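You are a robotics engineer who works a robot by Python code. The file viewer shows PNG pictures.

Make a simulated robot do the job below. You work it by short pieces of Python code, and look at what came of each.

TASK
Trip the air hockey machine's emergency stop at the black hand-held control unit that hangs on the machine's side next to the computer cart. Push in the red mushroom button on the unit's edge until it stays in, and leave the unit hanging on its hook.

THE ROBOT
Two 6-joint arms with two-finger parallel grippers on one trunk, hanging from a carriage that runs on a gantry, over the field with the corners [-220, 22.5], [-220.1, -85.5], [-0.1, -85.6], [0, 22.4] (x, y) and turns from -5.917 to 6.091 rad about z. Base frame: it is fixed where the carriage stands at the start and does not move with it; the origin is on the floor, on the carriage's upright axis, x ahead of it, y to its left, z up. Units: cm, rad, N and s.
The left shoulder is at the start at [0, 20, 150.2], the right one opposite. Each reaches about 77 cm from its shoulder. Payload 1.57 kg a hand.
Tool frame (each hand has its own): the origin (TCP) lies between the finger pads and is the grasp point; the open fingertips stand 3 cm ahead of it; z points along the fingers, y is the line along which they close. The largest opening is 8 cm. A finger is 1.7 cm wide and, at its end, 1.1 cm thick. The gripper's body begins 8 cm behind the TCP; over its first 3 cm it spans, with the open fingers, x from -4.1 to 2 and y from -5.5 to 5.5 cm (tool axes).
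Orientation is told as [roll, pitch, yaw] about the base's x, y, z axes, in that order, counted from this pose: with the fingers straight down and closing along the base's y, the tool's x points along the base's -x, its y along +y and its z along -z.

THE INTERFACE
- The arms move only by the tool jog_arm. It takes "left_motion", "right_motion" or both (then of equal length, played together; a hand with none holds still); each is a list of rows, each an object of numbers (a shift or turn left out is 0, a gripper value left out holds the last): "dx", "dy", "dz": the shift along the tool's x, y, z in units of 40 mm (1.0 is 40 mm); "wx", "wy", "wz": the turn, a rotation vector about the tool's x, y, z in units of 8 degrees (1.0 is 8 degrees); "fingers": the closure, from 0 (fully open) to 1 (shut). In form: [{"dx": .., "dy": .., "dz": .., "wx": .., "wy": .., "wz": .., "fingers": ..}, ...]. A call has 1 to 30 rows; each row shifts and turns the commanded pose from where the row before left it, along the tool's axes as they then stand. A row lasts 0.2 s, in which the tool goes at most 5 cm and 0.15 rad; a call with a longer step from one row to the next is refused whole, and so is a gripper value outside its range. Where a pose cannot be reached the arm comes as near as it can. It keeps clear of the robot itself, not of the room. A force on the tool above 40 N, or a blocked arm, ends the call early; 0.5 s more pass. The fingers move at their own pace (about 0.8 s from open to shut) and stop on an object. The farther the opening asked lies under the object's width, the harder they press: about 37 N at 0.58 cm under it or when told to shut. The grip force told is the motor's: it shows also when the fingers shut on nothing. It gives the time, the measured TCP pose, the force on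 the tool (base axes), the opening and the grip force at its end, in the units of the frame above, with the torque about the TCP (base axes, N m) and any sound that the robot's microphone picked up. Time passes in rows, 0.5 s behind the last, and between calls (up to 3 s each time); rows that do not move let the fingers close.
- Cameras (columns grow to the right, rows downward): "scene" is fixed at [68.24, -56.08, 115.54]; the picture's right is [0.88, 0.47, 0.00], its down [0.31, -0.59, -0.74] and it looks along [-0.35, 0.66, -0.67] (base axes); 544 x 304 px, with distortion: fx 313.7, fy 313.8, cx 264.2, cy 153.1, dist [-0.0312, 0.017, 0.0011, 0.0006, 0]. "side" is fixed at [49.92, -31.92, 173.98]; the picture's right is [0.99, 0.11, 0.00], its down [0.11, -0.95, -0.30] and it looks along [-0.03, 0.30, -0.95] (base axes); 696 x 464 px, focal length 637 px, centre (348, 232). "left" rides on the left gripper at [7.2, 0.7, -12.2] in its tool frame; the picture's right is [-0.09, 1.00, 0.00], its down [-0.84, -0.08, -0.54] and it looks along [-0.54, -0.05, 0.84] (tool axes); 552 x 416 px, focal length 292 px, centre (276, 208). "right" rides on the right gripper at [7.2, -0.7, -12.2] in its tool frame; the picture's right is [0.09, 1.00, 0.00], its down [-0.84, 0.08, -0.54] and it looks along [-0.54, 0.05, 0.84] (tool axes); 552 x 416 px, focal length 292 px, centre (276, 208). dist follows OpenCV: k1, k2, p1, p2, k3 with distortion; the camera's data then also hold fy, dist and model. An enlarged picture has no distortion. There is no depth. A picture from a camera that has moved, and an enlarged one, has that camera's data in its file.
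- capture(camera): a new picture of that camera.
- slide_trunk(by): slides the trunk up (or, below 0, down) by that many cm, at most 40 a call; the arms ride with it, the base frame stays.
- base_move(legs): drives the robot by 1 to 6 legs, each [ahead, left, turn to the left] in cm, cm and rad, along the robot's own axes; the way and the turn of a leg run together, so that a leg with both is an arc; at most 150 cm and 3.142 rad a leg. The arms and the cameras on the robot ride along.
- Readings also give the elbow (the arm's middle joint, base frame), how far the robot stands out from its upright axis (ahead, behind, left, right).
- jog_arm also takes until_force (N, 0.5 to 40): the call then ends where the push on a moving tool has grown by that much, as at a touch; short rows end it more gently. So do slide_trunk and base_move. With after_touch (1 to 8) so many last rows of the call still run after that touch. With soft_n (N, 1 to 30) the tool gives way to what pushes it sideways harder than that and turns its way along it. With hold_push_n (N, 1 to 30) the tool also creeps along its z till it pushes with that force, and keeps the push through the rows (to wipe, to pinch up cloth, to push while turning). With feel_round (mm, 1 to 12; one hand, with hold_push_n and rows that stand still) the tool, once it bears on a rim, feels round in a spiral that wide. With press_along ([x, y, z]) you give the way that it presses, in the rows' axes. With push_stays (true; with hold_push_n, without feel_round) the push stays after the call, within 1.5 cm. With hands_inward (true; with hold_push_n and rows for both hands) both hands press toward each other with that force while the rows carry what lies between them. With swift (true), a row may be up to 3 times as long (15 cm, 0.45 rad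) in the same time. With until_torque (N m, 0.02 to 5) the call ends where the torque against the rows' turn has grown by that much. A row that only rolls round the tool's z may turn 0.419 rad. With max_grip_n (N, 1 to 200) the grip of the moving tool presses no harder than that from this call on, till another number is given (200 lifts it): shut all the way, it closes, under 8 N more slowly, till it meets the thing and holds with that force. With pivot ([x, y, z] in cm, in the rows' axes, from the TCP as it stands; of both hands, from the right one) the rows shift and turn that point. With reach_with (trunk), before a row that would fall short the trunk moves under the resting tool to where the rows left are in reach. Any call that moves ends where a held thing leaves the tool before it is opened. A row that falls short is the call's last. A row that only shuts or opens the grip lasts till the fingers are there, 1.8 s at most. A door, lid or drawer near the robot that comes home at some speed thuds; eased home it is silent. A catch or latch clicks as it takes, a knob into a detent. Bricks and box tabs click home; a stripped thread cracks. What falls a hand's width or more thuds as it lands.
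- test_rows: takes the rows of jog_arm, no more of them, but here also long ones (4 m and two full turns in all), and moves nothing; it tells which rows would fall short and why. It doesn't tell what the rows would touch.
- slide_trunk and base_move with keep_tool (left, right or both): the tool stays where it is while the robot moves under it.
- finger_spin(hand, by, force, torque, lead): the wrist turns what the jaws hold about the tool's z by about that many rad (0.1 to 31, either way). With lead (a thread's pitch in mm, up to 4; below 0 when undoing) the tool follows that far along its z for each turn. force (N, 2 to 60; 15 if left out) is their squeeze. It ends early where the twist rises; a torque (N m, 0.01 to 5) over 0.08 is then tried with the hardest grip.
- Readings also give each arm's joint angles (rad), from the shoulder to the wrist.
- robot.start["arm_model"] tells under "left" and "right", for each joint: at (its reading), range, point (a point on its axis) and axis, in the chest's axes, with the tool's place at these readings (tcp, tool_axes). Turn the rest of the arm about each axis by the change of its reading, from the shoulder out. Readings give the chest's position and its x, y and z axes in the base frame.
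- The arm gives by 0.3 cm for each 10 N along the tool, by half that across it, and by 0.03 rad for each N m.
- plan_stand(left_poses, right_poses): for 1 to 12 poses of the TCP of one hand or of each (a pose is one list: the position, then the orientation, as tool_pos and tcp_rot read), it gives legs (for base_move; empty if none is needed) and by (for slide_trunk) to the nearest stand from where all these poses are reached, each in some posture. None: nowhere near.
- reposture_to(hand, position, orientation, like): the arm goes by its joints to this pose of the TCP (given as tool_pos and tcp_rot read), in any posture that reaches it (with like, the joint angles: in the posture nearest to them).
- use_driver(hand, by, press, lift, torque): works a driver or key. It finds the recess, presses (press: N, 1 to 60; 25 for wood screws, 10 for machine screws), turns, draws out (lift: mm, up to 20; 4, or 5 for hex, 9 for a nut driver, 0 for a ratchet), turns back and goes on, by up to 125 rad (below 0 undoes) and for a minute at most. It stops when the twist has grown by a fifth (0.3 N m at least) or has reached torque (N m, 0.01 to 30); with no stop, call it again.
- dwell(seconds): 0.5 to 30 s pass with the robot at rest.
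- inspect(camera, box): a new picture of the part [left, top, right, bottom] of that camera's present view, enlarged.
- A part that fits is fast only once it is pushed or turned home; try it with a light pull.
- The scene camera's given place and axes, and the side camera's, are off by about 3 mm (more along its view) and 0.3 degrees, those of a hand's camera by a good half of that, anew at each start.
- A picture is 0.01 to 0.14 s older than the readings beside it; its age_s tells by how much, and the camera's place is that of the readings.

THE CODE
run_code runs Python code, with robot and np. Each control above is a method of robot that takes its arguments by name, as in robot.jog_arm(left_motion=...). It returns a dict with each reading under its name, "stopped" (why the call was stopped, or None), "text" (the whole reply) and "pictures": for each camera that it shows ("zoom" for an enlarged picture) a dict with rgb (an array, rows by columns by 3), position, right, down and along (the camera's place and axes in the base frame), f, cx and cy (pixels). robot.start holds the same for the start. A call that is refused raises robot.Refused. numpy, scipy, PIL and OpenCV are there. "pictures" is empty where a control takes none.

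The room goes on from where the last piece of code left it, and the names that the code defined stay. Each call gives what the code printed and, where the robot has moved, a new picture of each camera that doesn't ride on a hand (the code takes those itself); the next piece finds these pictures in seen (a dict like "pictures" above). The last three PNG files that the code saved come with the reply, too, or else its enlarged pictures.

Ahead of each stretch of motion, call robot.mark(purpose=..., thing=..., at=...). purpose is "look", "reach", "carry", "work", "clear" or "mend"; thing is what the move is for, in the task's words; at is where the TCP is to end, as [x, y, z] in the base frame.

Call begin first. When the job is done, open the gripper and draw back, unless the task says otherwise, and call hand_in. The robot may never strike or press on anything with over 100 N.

Request:
begin()

```text
The code runs in /workdir/runs/start0.
clock: 0.0
left_tool_pos: [22.79, 20.03, 81.25]
left_tcp_rot: [0.001, 0.0, 0.0]
left_wrist_force: [1.1, 0.0, 0.3]
left_torque: [-0.01, 0.02, 0.0]
left_opening: 7.99
left_grasp_force: 0.0
left_joint angles: [0.0, 0.086, 0.0, 0.853, 0.0, -0.939, 0.0]
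left_elbow: [5.98, 19.93, 120.43]
right_tool_pos: [20.83, -18.0, 81.25]
right_tcp_rot: [0.001, -0.003, -0.002]
right_wrist_force: [-0.8, 0.2, -0.2]
right_torque: [0.04, -0.02, -0.01]
right_opening: 7.98
right_grasp_force: 0.0
right_joint angles: [-0.094, 0.005, 0.0, 0.955, 0.0, -0.96, 0.094]
right_elbow: [3.62, -19.45, 119.99]
trunk travel left (down, up): [-50.2, 13.4]
robot x, y, heading: [-0.31, -0.13, -0.001]
stands out: [28.9, 9.4, 26.3, 26.8]
chest position: [0.03, -0.02, 150.19]
chest axes: [[1.0, 0.0, 0.0], [0.0, 1.0, 0.0], [0.0, 0.0, 1.0]]
at 0 s; pictures: scene, side
```

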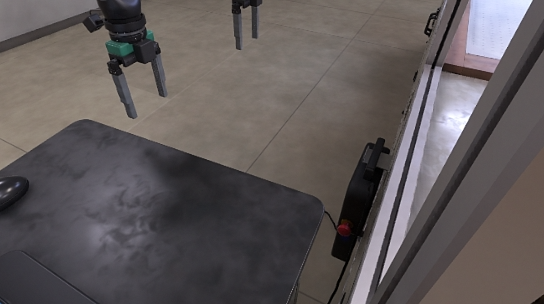

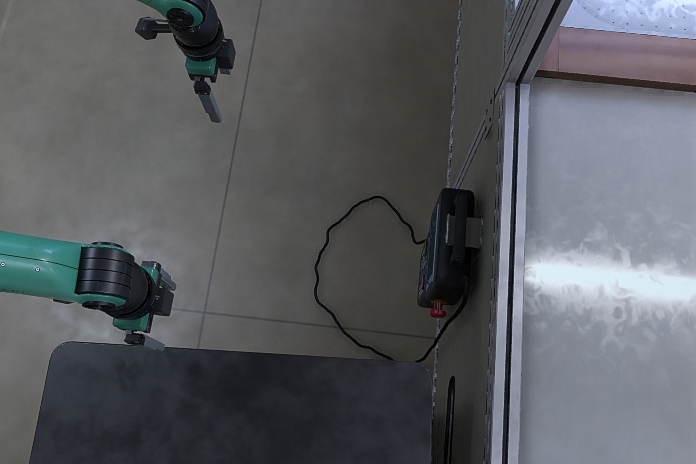

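```python
from PIL import Image
print(robot.start.keys())
print(robot.start['arm_model'])
z1=robot.inspect(camera='side',box=[390,170,510,340])
z2=robot.inspect(camera='scene',box=[305,125,425,275])
for n,z in (('a',z1),('b',z2)):
    p=z['pictures']['zoom']; print({k:(v if k!='rgb' else v.shape) for k,v in p.items()})
    Image.fromarray(p['rgb']).save(n+'.png')
```

```text
dict_keys(['stopped', 'text', 'clock', 'left_tool_pos', 'left_tcp_rot', 'left_wrist_force', 'left_torque', 'left_opening', 'left_grasp_force', 'left_joint angles', 'left_elbow', 'right_tool_pos', 'right_tcp_rot', 'right_wrist_force', 'right_torque', 'right_opening', 'right_grasp_force', 'right_joint angles', 'right_elbow', 'trunk travel left (down, up)', 'robot x, y, heading', 'stands out', 'chest position', 'chest axes', 'pictures', 'arm_model'])
{'left': {'at': [0.0, 0.08535, 0.0, 0.85312, 0.0, -0.93846, 0.0], 'range': [[-1.8675, 1.8675], [-1.15192, 2.16421], [0.0, 0.0], [0.03491, 2.56563], [-2.86234, 2.86234], [-0.95993, 2.00713], [-3.00197, 3.00197]], 'point': [[0.0, 19.96, 9.52], [0.0, 19.96, 0.0], [0.77, 19.96, -9.05], [5.91, 19.96, -29.89], [10.0, 19.96, -37.04], [22.9, 19.96, -46.48], [22.9, 19.96, -53.48]], 'axis': [[0.0, 0.0, 1.0], [0.0, -1.0, 0.0], [0.0, 0.0, 0.0], [0.0, -1.0, 0.0], [-0.8066, 0.0, 0.591], [0.0, -1.0, 0.0], [0.0001, 0.0, 1.0]], 'slides': [False, False, False, False, False, False, False], 'tcp': [22.9, 19.96, -68.98], 'tool_axes': [[-1.0, 0.0, 0.0001], [0.0, 1.0, 0.0], [-0.0001, 0.0, -1.0]]}, 'right': {'at': [-0.09372, 0.00611, 0.0, 0.95487, 0.0, -0.95993, 0.09407], 'range': [[-1.8675, 1.8675], [-1.15192, 2.16421], [0.0, 0.0], [0.03491, 2.56563], [-2.86234, 2.86234], [-0.95993, 2.00713], [-3.00197, 3.00197]], 'point': [[0.0, -19.96, 9.52], [0.0, -19.96, 0.0], [0.05, -19.95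, -9.08], [3.51, -19.63, -30.27], [7.74, -19.23, -37.32], [20.79, -18.0, -46.47], [20.8, -18.0, -53.47]], 'axis': [[0.0, 0.0, -1.0], [0.0937, -0.9956, 0.0], [0.0, 0.0, 0.0], [0.0937, -0.9956, 0.0], [0.8161, 0.0768, -0.5728], [0.0937, -0.9956, 0.0], [0.0009, 0.0001, -1.0]], 'slides': [False, False, False, False, False, False, False], 'tcp': [20.81, -18.0, -68.97], 'tool_axes': [[-1.0, 0.0004, -0.0009], [0.0004, 1.0, 0.0001], [0.0009, 0.0001, -1.0]]}}
{'position': array([ 49.92, -31.92, 173.98]), 'right': array([0.9938, 0.1115, 0.    ]), 'down': array([ 0.1062, -0.9465, -0.3048]), 'along': array([-0.034 ,  0.3029, -0.9524]), 'f': 1739.8, 'cx': 69.6, 'cy': 169.2, 'age_s': 0.016, 'rgb': (464, 696, 3)}
{'position': array([ 68.24, -56.08, 115.54]), 'right': array([0.8832, 0.4691, 0.    ]), 'down': array([ 0.3129, -0.5891, -0.745 ]), 'along': array([-0.3495,  0.6579, -0.6671]), 'f': 637.6, 'cx': 65.7, 'cy': 57.6, 'age_s': 0.03, 'rgb': (307, 544, 3)}
at 0 s; pictures: a.png, b.png
```

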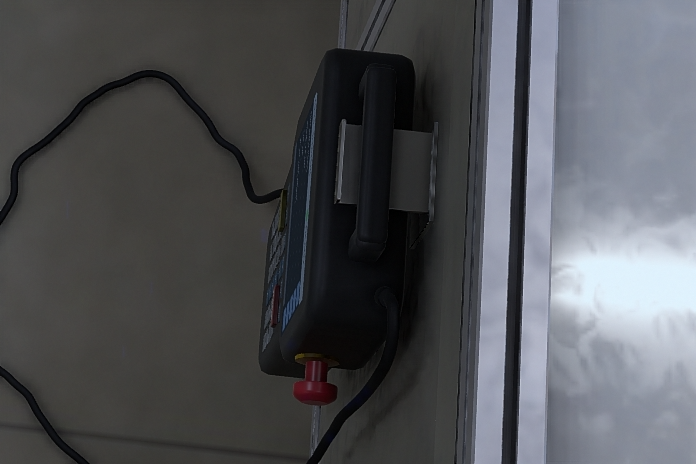

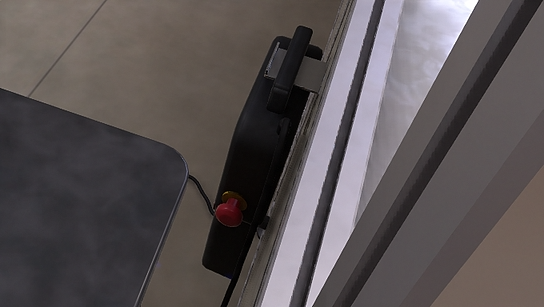

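```python
def zoom(cam,box,name,scale=1):
    z=robot.inspect(camera=cam,box=box); p=z['pictures']['zoom']
    im=Image.fromarray(p['rgb'])
    if scale!=1: im=im.resize((int(im.width*scale),int(im.height*scale)),Image.LANCZOS)
    im.save(name+'.png'); print(name,p['rgb'].shape,p['f'],p['cx'],p['cy'])
    return p
pa=zoom('side',[385,255,500,332],'a',1.5)
pb=zoom('scene',[300,200,410,262],'b',2)
pc=zoom('scene',[315,132,425,194],'c',2)
```

```text
a (464, 696, 3) 3841.0 -221.5 -138.6
b (307, 544, 3) 1537.7 -175.5 -229.9
c (307, 544, 3) 1537.7 -249.4 105.0
at 0 s; pictures: a.png, b.png, c.png
```

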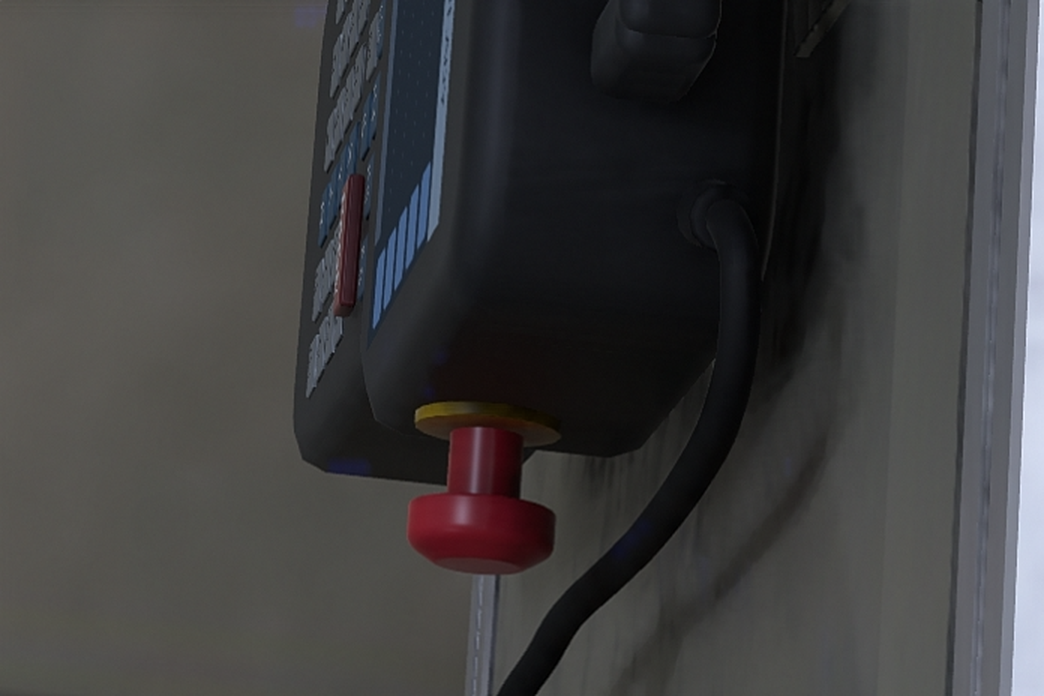

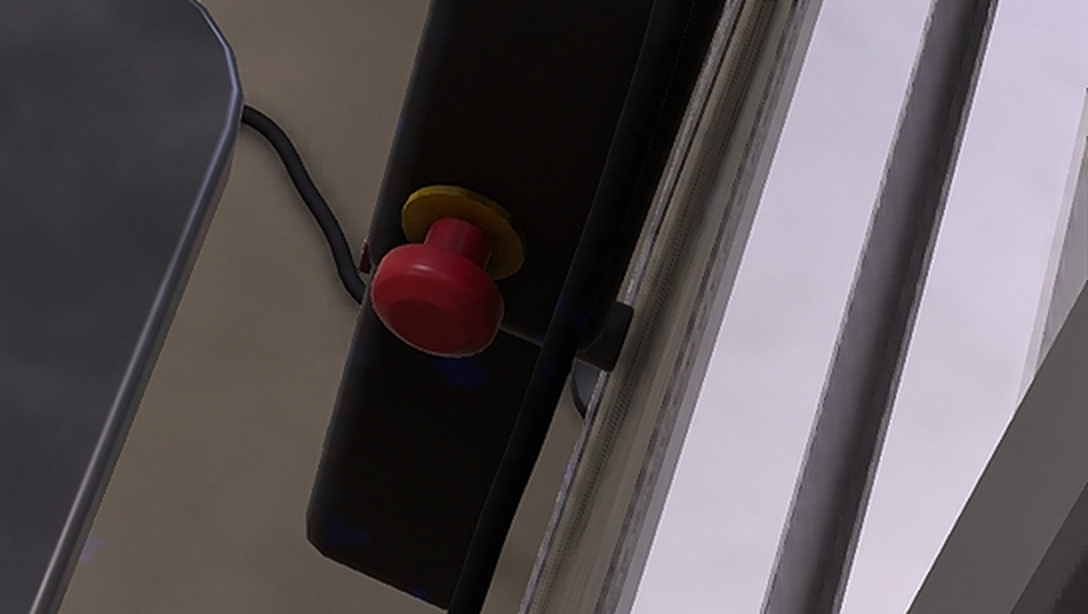

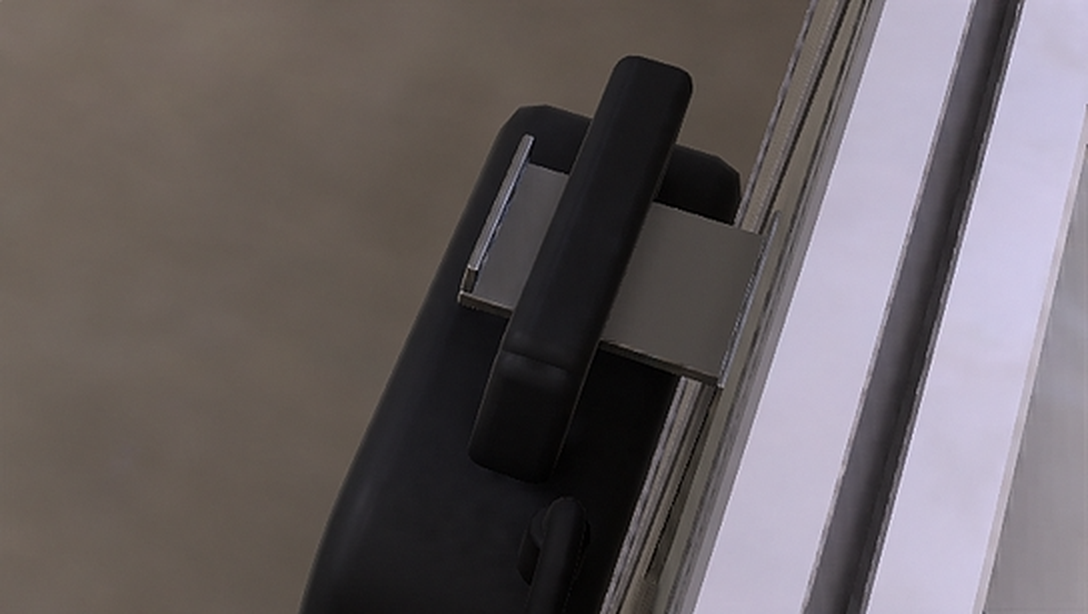

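```python
pd=zoom('side',[395,180,510,257],'d',1.5)
def ray(p,u,v,s=1):
    u=(u+0.5)/s-0.5; v=(v+0.5)/s-0.5
    d=np.array(p['along'])+np.array(p['right'])*(u-p['cx'])/p['f']+np.array(p['down'])*(v-p['cy'])/p['f']
    return np.array(p['position'],float), d/np.linalg.norm(d)
def tri(*rays):
    A=np.zeros((3,3));b=np.zeros(3)
    for o,d in rays:
        M=np.eye(3)-np.outer(d,d);A+=M;b+=M@o
    x=np.linalg.solve(A,b)
    return x.round(2),[round(float(np.linalg.norm(np.cross(x-o,d))),2) for o,d in rays]
def proj(p,X,s=1):
    d=np.array(X,float)-p['position']; z=d@p['along']
    return ((p['cx']+p['f']*(d@p['right'])/z+0.5)*s-0.5,(p['cy']+p['f']*(d@p['down'])/z+0.5)*s-0.5)
def onplane(r,ax,val):
    o,d=r; return (o+d*(val-o[ax])/d[ax]).round(2)
print('button face',tri(ray(pa,480,566,1.5),ray(pb,432,316,2)))
print('collar',tri(ray(pa,487,428,1.5),ray(pb,463,235,2)))
for n,p in (('d',pd),('a',pa),('b',pb)):
    g=(255*(p['rgb']/255.)**0.5).astype(np.uint8)
    im=Image.fromarray(g); s=1.5 if n!='b' else 2
    im.resize((int(im.width*s),int(im.height*s)),Image.LANCZOS).save(n+'g.png')
```

```text
d (464, 696, 3) 3841.0 -281.7 313.4
button face (array([64.82, -8.11, 50.37]), [0.08, 0.08])
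collar (array([64.79, -4.97, 49.83]), [0.12, 0.12])
at 0 s; pictures: dg.png, ag.png, bg.png
```

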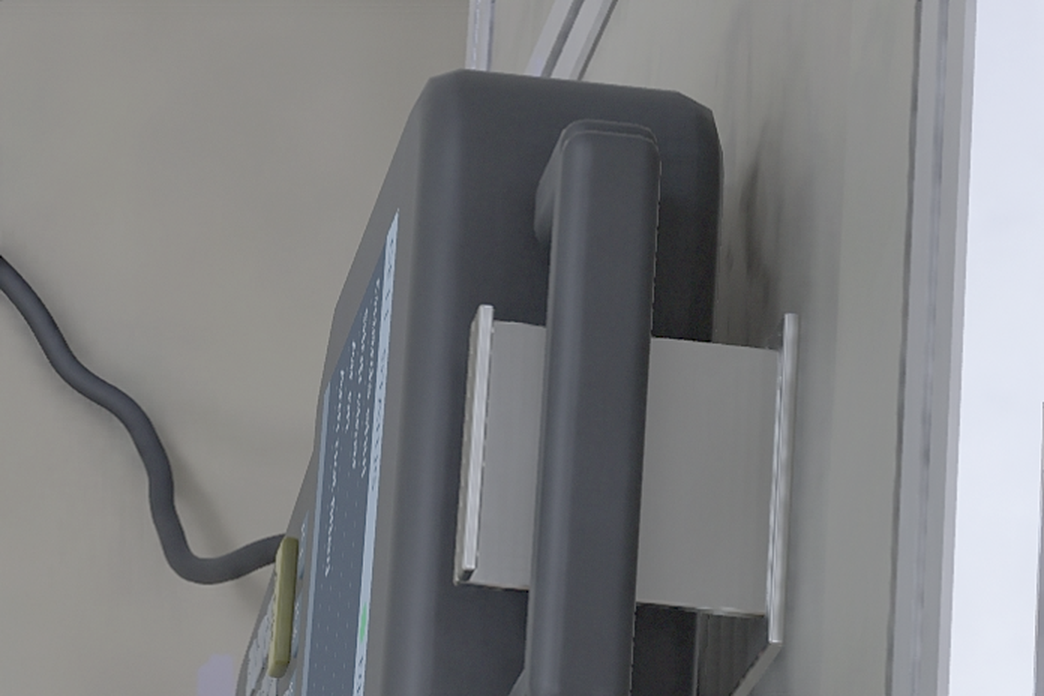

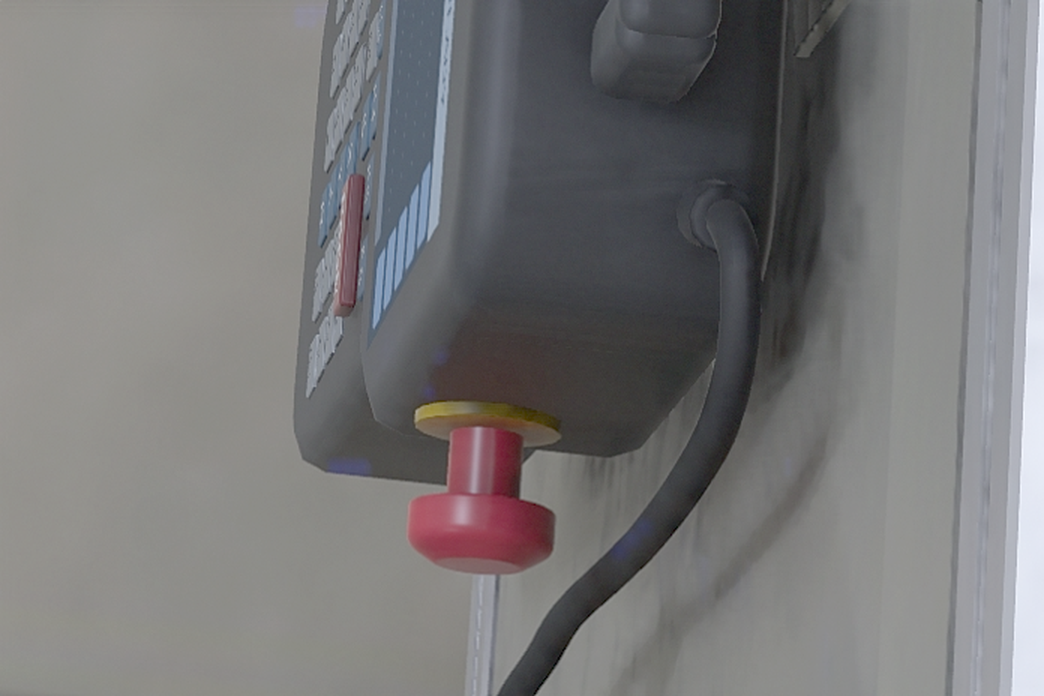

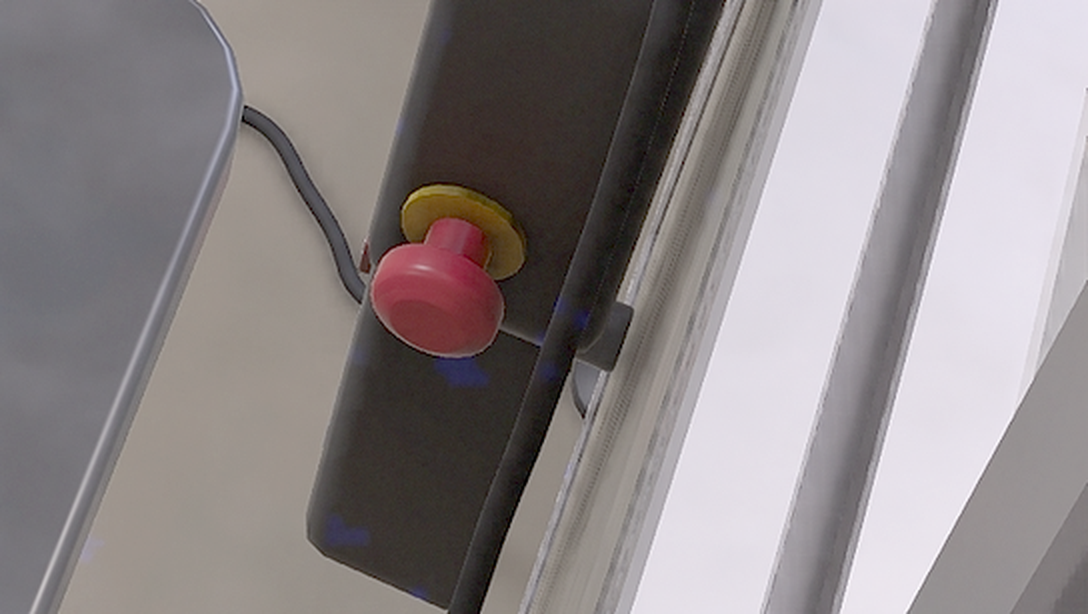

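```python
print('hook lip far top',tri(ray(pd,486,308,1.5),ray(pc,528,137,2)))
print('hook lip near top',tri(ray(pd,469,569,1.5),ray(pc,473,266,2)))
print('hook plate near front',tri(ray(pd,455,582,1.5),ray(pc,460,294,2)))
print('hook plate near back',tri(ray(pd,768,612,1.5),ray(pc,720,377,2)))
print('hook plate far back',tri(ray(pd,778,349,1.5),ray(pc,762,235,2)))
print('handle near top',tri(ray(pa,668,35,1.5),ray(pc,540,358,2)))
print('handle far top',tri(ray(pd,612,130,1.5),ray(pc,655,63,2)))
print('unit far top front',tri(ray(pd,460,72,1.5),ray(pc,540,106,2)))
print('unit far top back',tri(ray(pd,680,93,1.5),ray(pc,720,158,2)))
print('cable gland',tri(ray(pa,712,215,1.5),ray(pc,553,550,2)))
print('unit bottom near front',tri(ray(pa,328,471,1.5),ray(pb,328,556,2)))
print('unit upper part lower back',tri(ray(pa,612,456,1.5),ray(pb,585,350,2)))
S=robot.start['pictures']
pe=zoom('side',[360,320,530,433],'e',1.5)
pf=zoom('scene',[200,150,470,302],'f',2)
pg=zoom('scene',[0,0,544,304],'g',2)
```

```text
hook lip far top (array([63.56,  7.98, 65.39]), [0.13, 0.13])
hook lip near top (array([63.58,  2.48, 65.49]), [0.12, 0.12])
hook plate near front (array([63.45,  2.5 , 64.5 ]), [0.11, 0.11])
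hook plate near back (array([69.62,  2.57, 64.49]), [0.14, 0.14])
hook plate far back (array([69.52,  8.08, 64.52]), [0.16, 0.16])
handle near top (array([65.8 , -0.33, 65.87]), [0.13, 0.13])
handle far top (array([65.76, 11.89, 65.82]), [0.15, 0.15])
unit far top front (array([63.16, 14.65, 61.33]), [0.17, 0.17])
unit far top back (array([67.89, 14.74, 61.28]), [0.06, 0.06])
cable gland (array([67.4 , -3.  , 62.77]), [0.08, 0.08])
unit bottom near front (array([63.43, -1.86, 28.29]), [0.11, 0.11])
unit upper part lower back (array([68.25, -4.5 , 46.52]), [0.12, 0.12])
e (464, 696, 3) 2609.7 -49.1 -359.6
f (307, 544, 3) 625.9 128.9 6.9
g (307, 544, 3) 309.0 264.6 155.1
at 0 s; pictures: e.png, f.png, g.png
```

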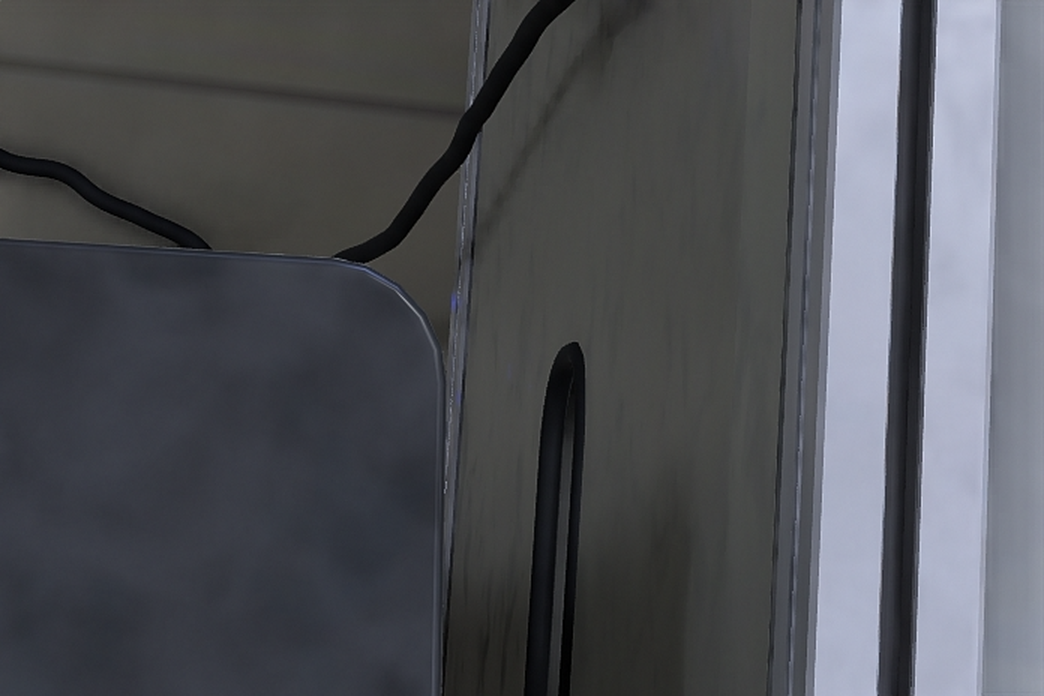

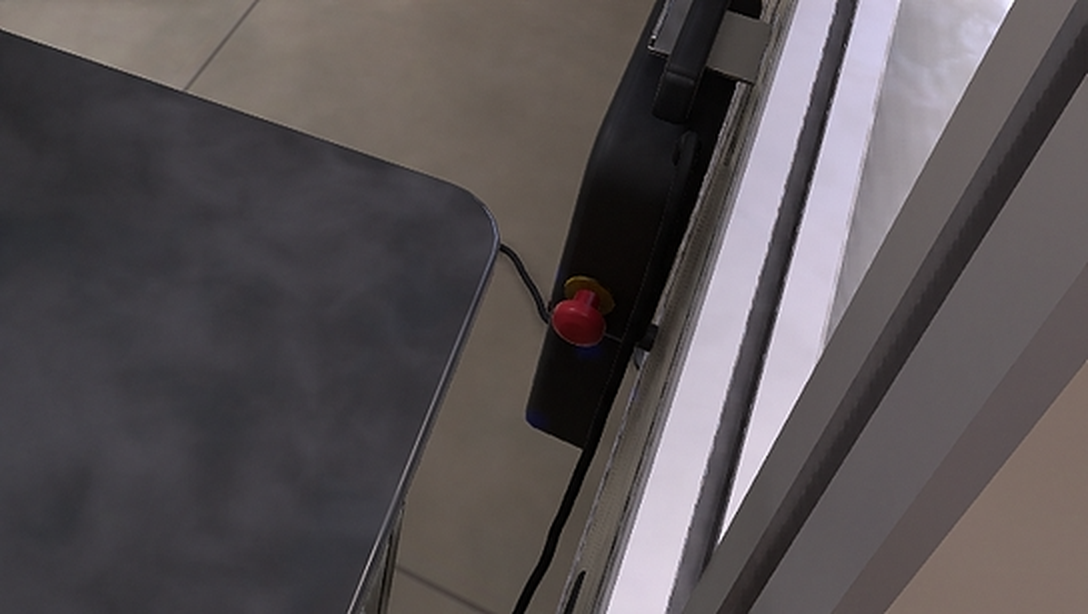

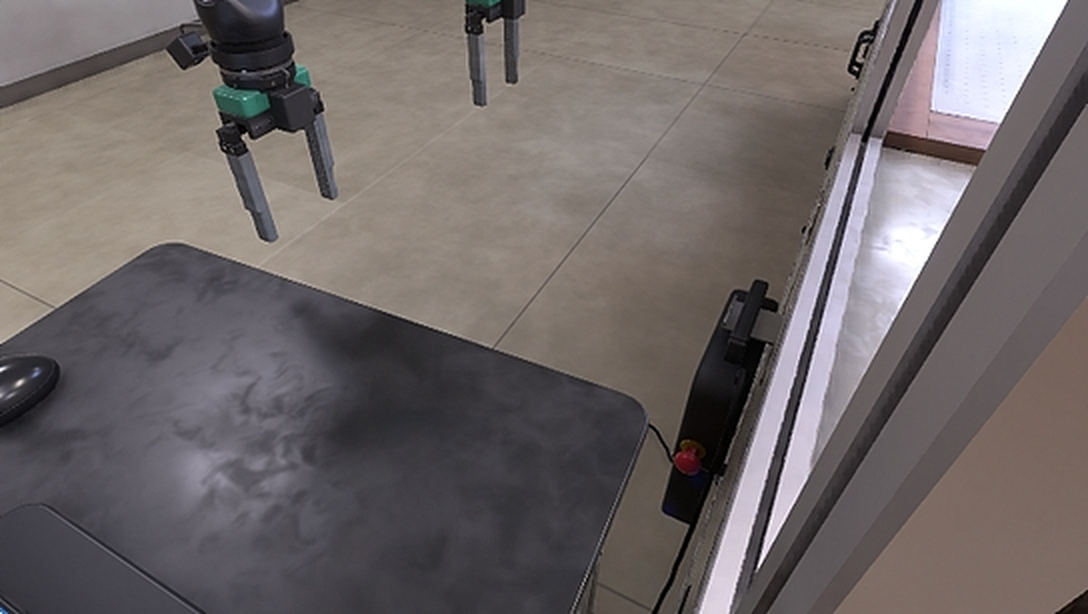

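```python
print('cart corner',tri(ray(pe,410,292,1.5),ray(pf,487,205,2)))
ps=S['side']
print('cart corner 2',tri(ray(ps,57,346),ray(pg,170,243,2)))
for z in (70,72,75):
    print(z,[onplane(ray(pe,u,v,1.5),2,z) for u,v in ((0,239),(330,258),(443,380),(440,690))], [onplane(ray(pf,u,v,2),2,z) for u,v in ((0,29),(450,184),(498,250),(352,610))])
print('rail', [onplane(ray(pe,u,v,1.5),0,69.8) for u,v in ((800,10),(815,10),(840,10),(771,690),(805,690),(470,200),(570,343))])
for c in ('left','right'):
    r=robot.capture(camera=c); p=r['pictures'][c]; Image.fromarray(p['rgb']).save(c+'.png'); print(p['position'],p['along'])
```

```text
cart corner (array([ 60.78, -20.52,  73.2 ]), [0.18, 0.18])
cart corner 2 (array([  3.  , -23.54,  73.06]), [0.11, 0.11])
70 [array([ 50.51, -19.93,  70.  ]), array([ 59.15, -19.45,  70.  ]), array([ 62.31, -22.24,  70.  ]), array([ 62.79, -29.9 ,  70.  ])] [array([ 32.66, -18.74,  70.  ]), array([ 58.05, -17.55,  70.  ]), array([ 61.39, -20.16,  70.  ]), array([ 62.25, -37.68,  70.  ])]
72 [array([ 50.5 , -20.16,  72.  ]), array([ 58.97, -19.69,  72.  ]), array([ 62.07, -22.42,  72.  ]), array([ 62.54, -29.94,  72.  ])] [array([ 34.22, -20.38,  72.  ]), array([ 58.5 , -19.24,  72.  ]), array([ 61.69, -21.74,  72.  ]), array([ 62.51, -38.49,  72.  ])]
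75 [array([ 50.48, -20.5 ,  75.  ]), array([ 58.7 , -20.05,  75.  ]), array([ 61.72, -22.7 ,  75.  ]), array([ 62.17, -30.  ,  75.  ])] [array([ 36.56, -22.84,  75.  ]), array([ 59.17, -21.78,  75.  ]), array([ 62.14, -24.1 ,  75.  ]), array([ 62.9, -39.7,  75. ])]
rail [array([ 69.8 , -12.79,  76.35]), array([ 69.8 , -13.1 ,  78.15]), array([ 69.8 , -13.6 ,  81.01]), array([ 69.8 , -29.15,  76.48]), array([ 69.8 , -29.17,  80.27]), array([69.8 , -9.53, 12.07]), array([ 69.8 , -17.92,  41.54])]
[15.6  20.7  93.49] [ 0.54   -0.0504 -0.8402]
[ 13.53 -18.6   93.36] [ 0.5407  0.0503 -0.8398]
at 0 s; pictures: left.png, right.png
```

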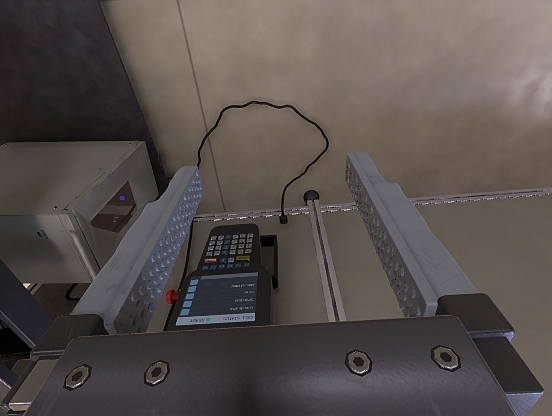

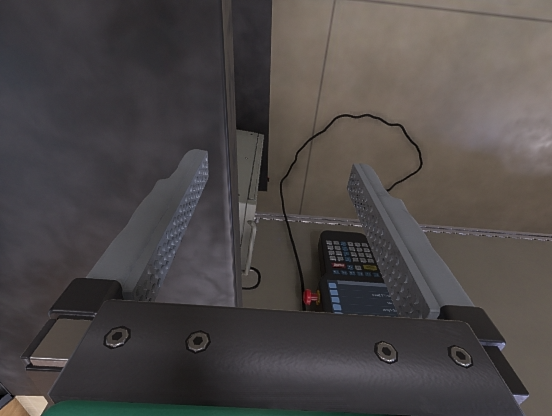

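```python
def zoomg(cam,box,name,scale=1,g=0.6):
    z=robot.inspect(camera=cam,box=box); p=z['pictures']['zoom']
    im=Image.fromarray((255*(p['rgb']/255.)**g).astype(np.uint8))
    if scale!=1: im=im.resize((int(im.width*scale),int(im.height*scale)),Image.LANCZOS)
    im.save(name+'.png'); print(name,p['rgb'].shape,p['f'],p['cx'],p['cy'])
    return p
ph=zoomg('left',[145,210,305,330],'h',2)
pi_=zoomg('right',[230,200,390,320],'i',2)
pj=zoomg('left',[0,110,320,350],'j',2)
```

```text
h (416, 552, 3) 1008.2 452.0 -5.9
i (416, 552, 3) 1008.2 158.7 28.6
j (416, 552, 3) 504.1 476.1 170.1
at 0 s; pictures: h.png, i.png, j.png
```

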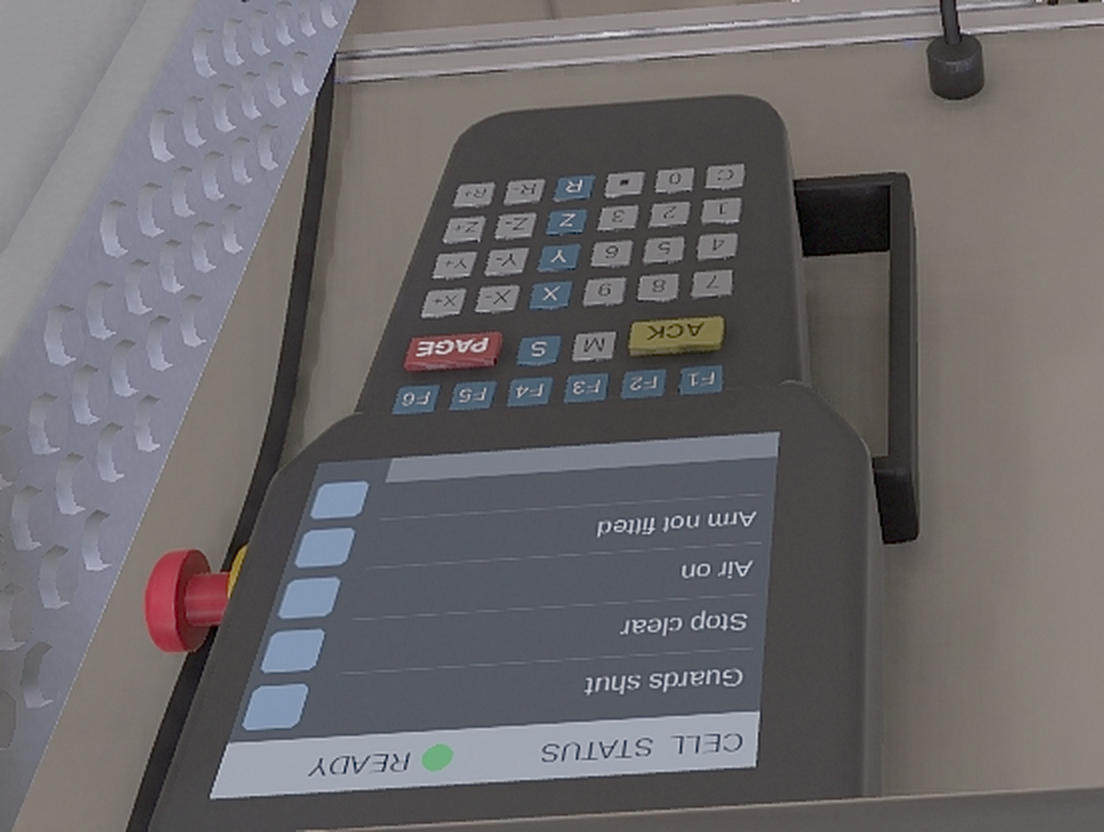

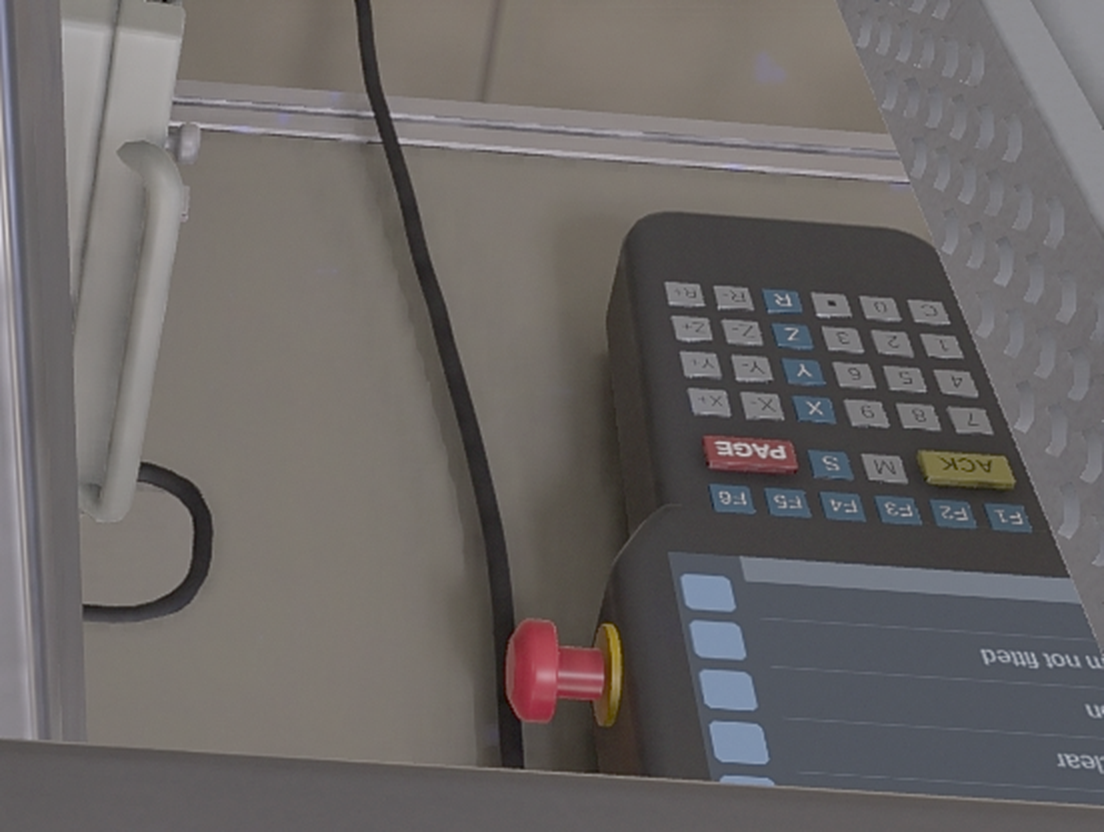

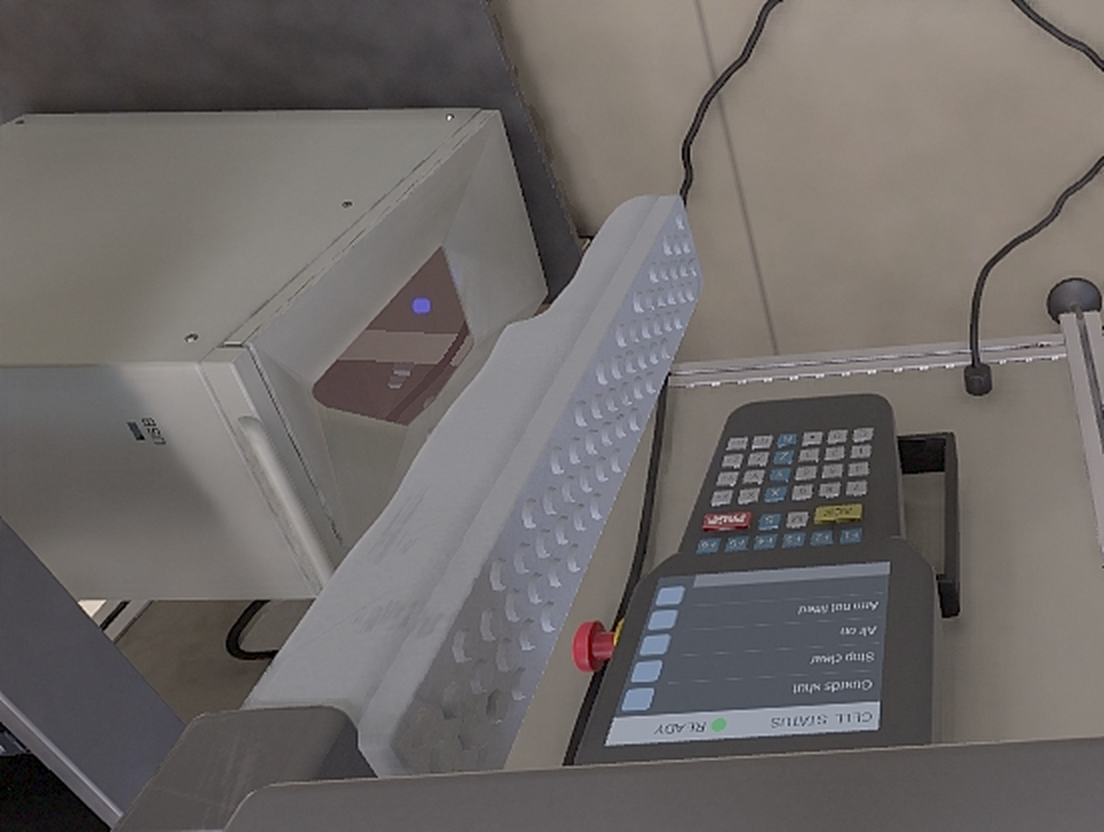

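```python
print('head centre',tri(ray(pa,481,528,1.5),ray(pb,438,297,2),ray(ph,184,601,2),ray(pi_,537,670,2)))
print('face',tri(ray(pa,480,566,1.5),ray(pb,432,316,2),ray(pi_,512,670,2)))
print('collar',tri(ray(pa,487,428,1.5),ray(pb,463,235,2),ray(pi_,604,675,2)))
print('screen corner',tri(ray(ph,319,463,2),ray(pi_,668,552,2)))
print('screen corners',[onplane(ray(ph,u,v,2),0,62.5) for u,v in ((319,463),(779,433),(757,765),(211,798),(868,460),(270,480),(470,125),(760,98))])
# cable: intersect right-camera rays with the cable's curve in the side camera
cab_side=[(735,230),(740,330),(722,420),(680,490),(640,550),(570,610),(520,690)]
cs=[]
for (a,b),(c,d) in zip(cab_side[:-1],cab_side[1:]):
    for t in np.linspace(0,1,20): cs.append(ray(pa,a+(c-a)*t,b+(d-b)*t,1.5))
for u,v in ((512,760),(503,600),(480,480)):
    print('cable',min((tri(ray(pi_,u,v,2),r) for r in cs),key=lambda t:t[1][0]))
print('pc handle',tri(ray(pj,250,422,2),ray(pi_,130,152,2)))
print(robot.plan_stand(left_poses=[[62.5,16.3,53,0,-0.9,0]],right_poses=[[62.9,-9.3,51.8,0,-0.9,0]]))
print(robot.plan_stand(right_poses=[[62.9,-9.3,51.8,0,-0.9,0],[62.9,-2,49.5,0,-0.9,0]]))
pk=zoomg('scene',[75,10,215,125],'k',2)
pl=zoomg('side',[60,225,220,360],'l',1.5)
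```

```text
head centre (array([64.75, -6.99, 49.63]), [0.23, 0.09, 0.21, 0.34])
face (array([64.81, -7.67, 49.46]), [0.31, 0.19, 0.16])
collar (array([64.79, -4.67, 49.34]), [0.23, 0.13, 0.15])
screen corner (array([61.8 , -2.63, 46.87]), [0.18, 0.18])
screen corners [array([62.5 , -2.93, 46.43]), array([62.5 , 12.26, 46.45]), array([62.5 , 12.31, 58.87]), array([62.5 , -2.85, 58.91]), array([62.5 , 15.17, 47.9 ]), array([62.5 , -4.4 , 47.04]), array([62.5 , -1.27, 28.15]), array([62.5 , 10.49, 27.79])]
cable (array([68.5 , -7.04, 49.9 ]), [0.0, 0.0])
cable (array([68.54, -6.79, 42.96]), [0.0, 0.0])
cable (array([68.23, -7.26, 37.29]), [0.02, 0.02])
pc handle (array([ 45.44, -20.71,  49.47]), [0.16, 0.16])
{'stopped': None, 'text': 'legs: None\nby: None', 'legs': None, 'by': None, 'pictures': {}}
{'stopped': None, 'text': 'legs: [[0.0, 0.0, 1.047]]\nby: -50.0', 'legs': [[0.0, 0.0, 1.047]], 'by': -50.0, 'pictures': {}}
k (307, 544, 3) 822.2 588.1 380.8
l (464, 696, 3) 2190.8 1062.9 24.1
at 0 s; pictures: scene, side, k.png, l.png
```

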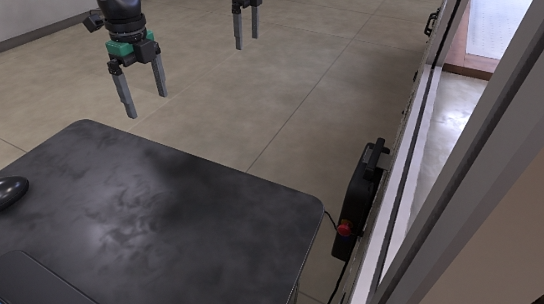

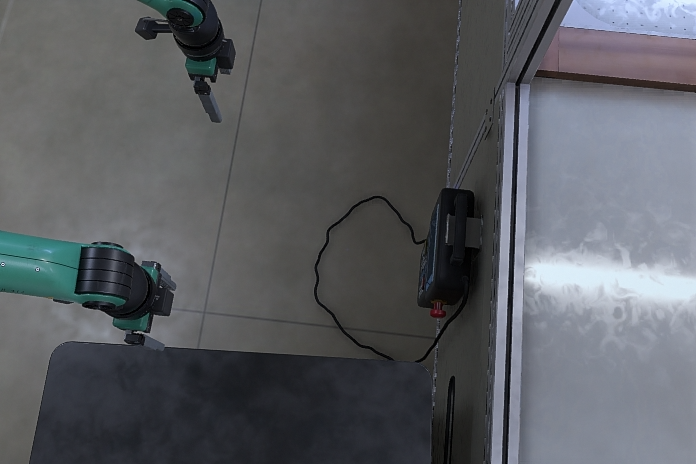

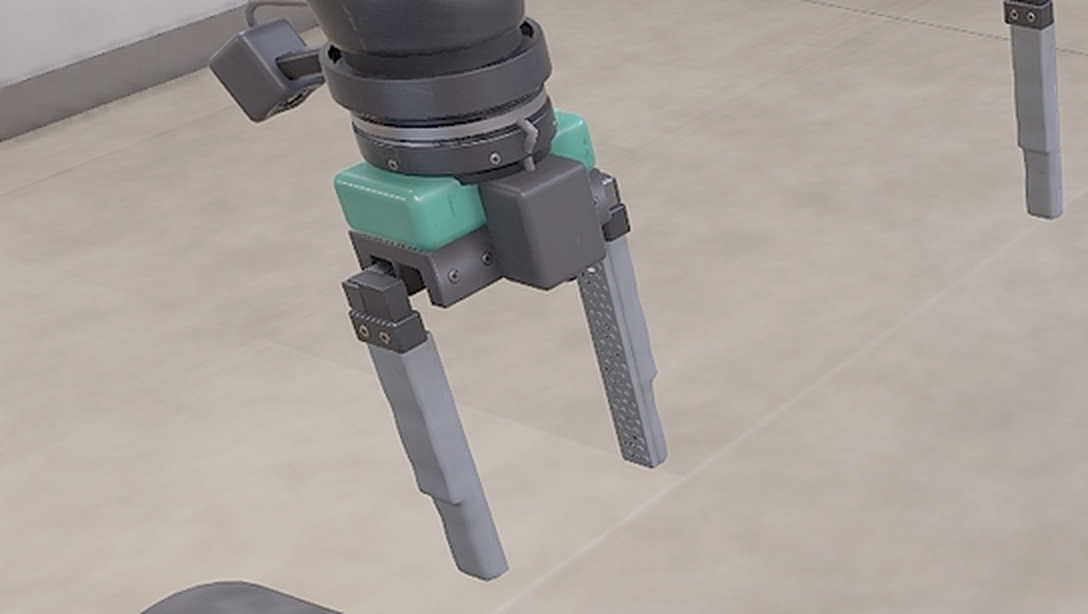

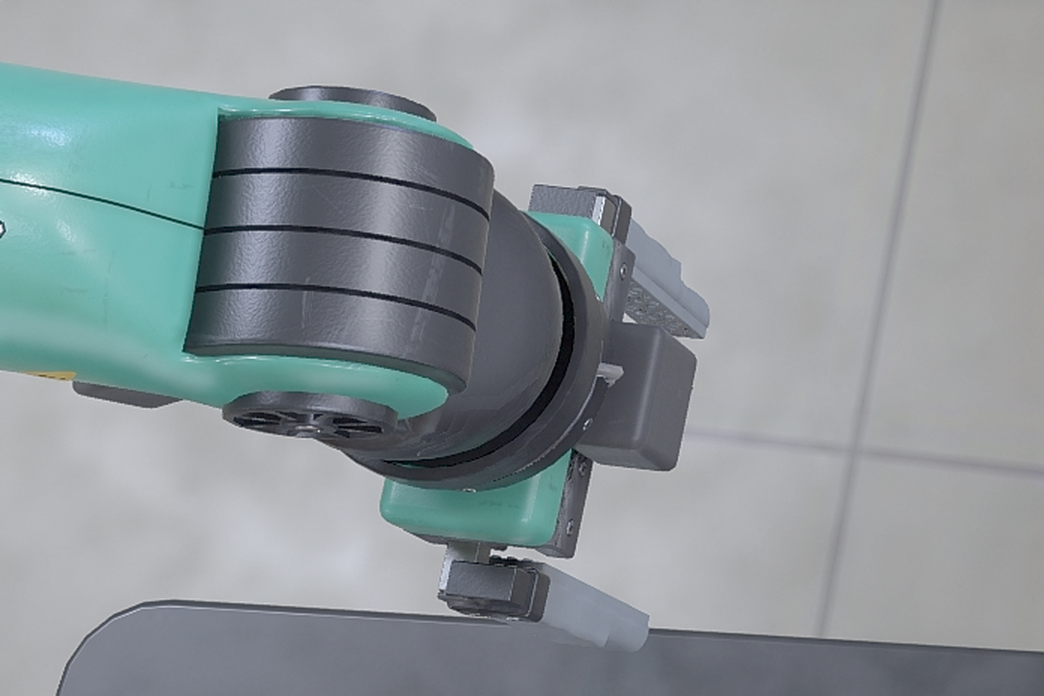

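```python
from scipy.spatial.transform import Rotation as Rot
from scipy.optimize import least_squares
AM=robot.start['arm_model']
R0=np.diag([-1.,1,-1])
def Rtool(rpy): return Rot.from_euler('xyz',rpy).as_matrix()@R0
def fk(q,cp,cR,h='right'):
    m=AM[h]; R=np.eye(3); t=np.zeros(3); pts=[]
    for i in range(7):
        a=np.array(m['axis'][i]); p=np.array(m['point'][i]); pts.append(cp+cR@(R@p+t))
        if np.linalg.norm(a)<.5: continue
        Ri=Rot.from_rotvec(a/np.linalg.norm(a)*(q[i]-m['at'][i])).as_matrix()
        t=t+R@(p-Ri@p); R=R@Ri
    return cp+cR@(R@np.array(m['tcp'])+t), cR@R@np.array(m['tool_axes']).T, pts
def ik(P,Rt,cp,cR,q0):
    idx=[0,1,3,4,5,6]
    def f(x):
        q=np.zeros(7);q[idx]=x; p,R,_=fk(q,cp,cR)
        return np.r_[p-P,20*Rot.from_matrix(R@Rt.T).as_rotvec()]
    s=least_squares(f,np.array(q0)[idx]); q=np.zeros(7); q[idx]=s.x; return q,np.linalg.norm(s.fun)
B=np.array([64.8,-7.85,49.6])
Rt=Rtool([0,-np.radians(52),0.04]); print(Rt.round(2))
for hd,dz in ((0.9,-48),(0.95,-46),(1.0,-48)):
    cp=np.array([0,0,150.19+dz]); cR=Rot.from_euler('z',hd).as_matrix()
    for off in ((0,-3.1,0),(0,0,0),(0.5,7,-2.3)):
        P=B-2.2*Rt[:,2]+off
        q,e=ik(P,Rt,cp,cR,[hd,0,0,1.3,0,-0.4,0]); _,_,pts=fk(q,cp,cR)
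        print(hd,dz,P.round(1),q.round(2),round(e,3),'elbow',pts[3].round(0),'wrist',pts[5].round(0))
print(proj(ps,[-3,30,30]),proj(ps,[-3,30,0]),proj(ps,[27,6,30]))
```

```text
[[-0.62 -0.04  0.79]
 [-0.02  1.    0.03]
 [-0.79  0.   -0.62]]
0.9 -48 [ 63.1 -11.   51. ] [ 0.88  0.13  0.    1.25  0.03 -0.47 -0.04] 0.0 elbow [ 23. -12.  73.] wrist [ 45. -12.  65.]
0.9 -48 [63.1 -7.9 51. ] [ 0.77  0.14  0.    1.23 -0.15 -0.47  0.19] 0.0 elbow [ 23. -11.  73.] wrist [45. -9. 65.]
0.9 -48 [63.6 -0.9 48.7] [ 0.56  0.27  0.    0.95 -0.64 -0.4   0.79] 0.0 elbow [26. -9. 74.] wrist [46. -2. 63.]
0.95 -46 [ 63.1 -11.   51. ] [ 0.95  0.14  0.    1.14  0.09 -0.38 -0.11] 0.0 elbow [ 24. -12.  75.] wrist [ 45. -12.  65.]
0.95 -46 [63.1 -7.9 51. ] [ 0.85  0.15  0.    1.14 -0.13 -0.38  0.16] 0.0 elbow [ 24. -11.  75.] wrist [45. -9. 65.]
0.95 -46 [63.6 -0.9 48.7] [ 0.63  0.29  0.    0.82 -0.81 -0.31  0.97] 0.0 elbow [27. -8. 76.] wrist [46. -2. 63.]
1.0 -48 [ 63.1 -11.   51. ] [ 1.03  0.09  0.    1.3   0.12 -0.49 -0.15] 0.0 elbow [ 23. -11.  72.] wrist [ 45. -12.  65.]
1.0 -48 [63.1 -7.9 51. ] [ 0.92  0.09  0.    1.3  -0.06 -0.48  0.07] 0.0 elbow [ 23. -10.  72.] wrist [45. -9. 65.]
1.0 -48 [63.6 -0.9 48.7] [ 0.7   0.2   0.    1.05 -0.54 -0.41  0.67] 0.0 elbow [26. -8. 73.] wrist [46. -2. 63.]
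(np.float64(163.31484424668983), np.float64(149.76982401221704)) (np.float64(191.6462694458195), np.float64(193.67702886497642)) (np.float64(268.8547409001029), np.float64(255.72128542530447))
at 0 s; pictures: none, as the robot has not moved
```

```python
robot.mark(purpose='reach',thing='red mushroom button',at=[63.1,-11.0,51.0])
r=robot.base_move(legs=[[0,0,1.0]])
print(r['text'])
```

```text
clock: 3.0
left_tool_pos: [-4.34, 30.1, 81.27]
left_tcp_rot: [0.001, 0.002, 0.993]
left_wrist_force: [0.3, -0.8, 0.2]
left_torque: [0.04, 0.02, 0.04]
left_opening: 7.99
left_grasp_force: 0.0
left_joint angles: [0.0, 0.086, 0.0, 0.853, 0.0, -0.939, 0.0]
left_elbow: [-13.66, 15.68, 120.21]
right_tool_pos: [26.55, 7.73, 81.35]
right_tcp_rot: [-0.001, -0.003, 0.994]
right_wrist_force: [0.5, 0.0, 0.2]
right_torque: [-0.01, 0.01, 0.01]
right_opening: 7.98
right_grasp_force: 0.1
right_joint angles: [-0.094, 0.007, 0.0, 0.955, 0.0, -0.96, 0.094]
right_elbow: [18.19, -7.76, 120.18]
trunk travel left (down, up): [-50.2, 13.4]
robot x, y, heading: [-0.17, -0.26, 0.992]
stands out: [28.9, 9.4, 26.3, 26.8]
chest position: [0.03, -0.02, 150.19]
chest axes: [[0.5442, 0.839, 0.0], [-0.839, 0.5442, 0.0], [0.0, 0.0, 1.0]]
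at 3 s; pictures: scene, side
```

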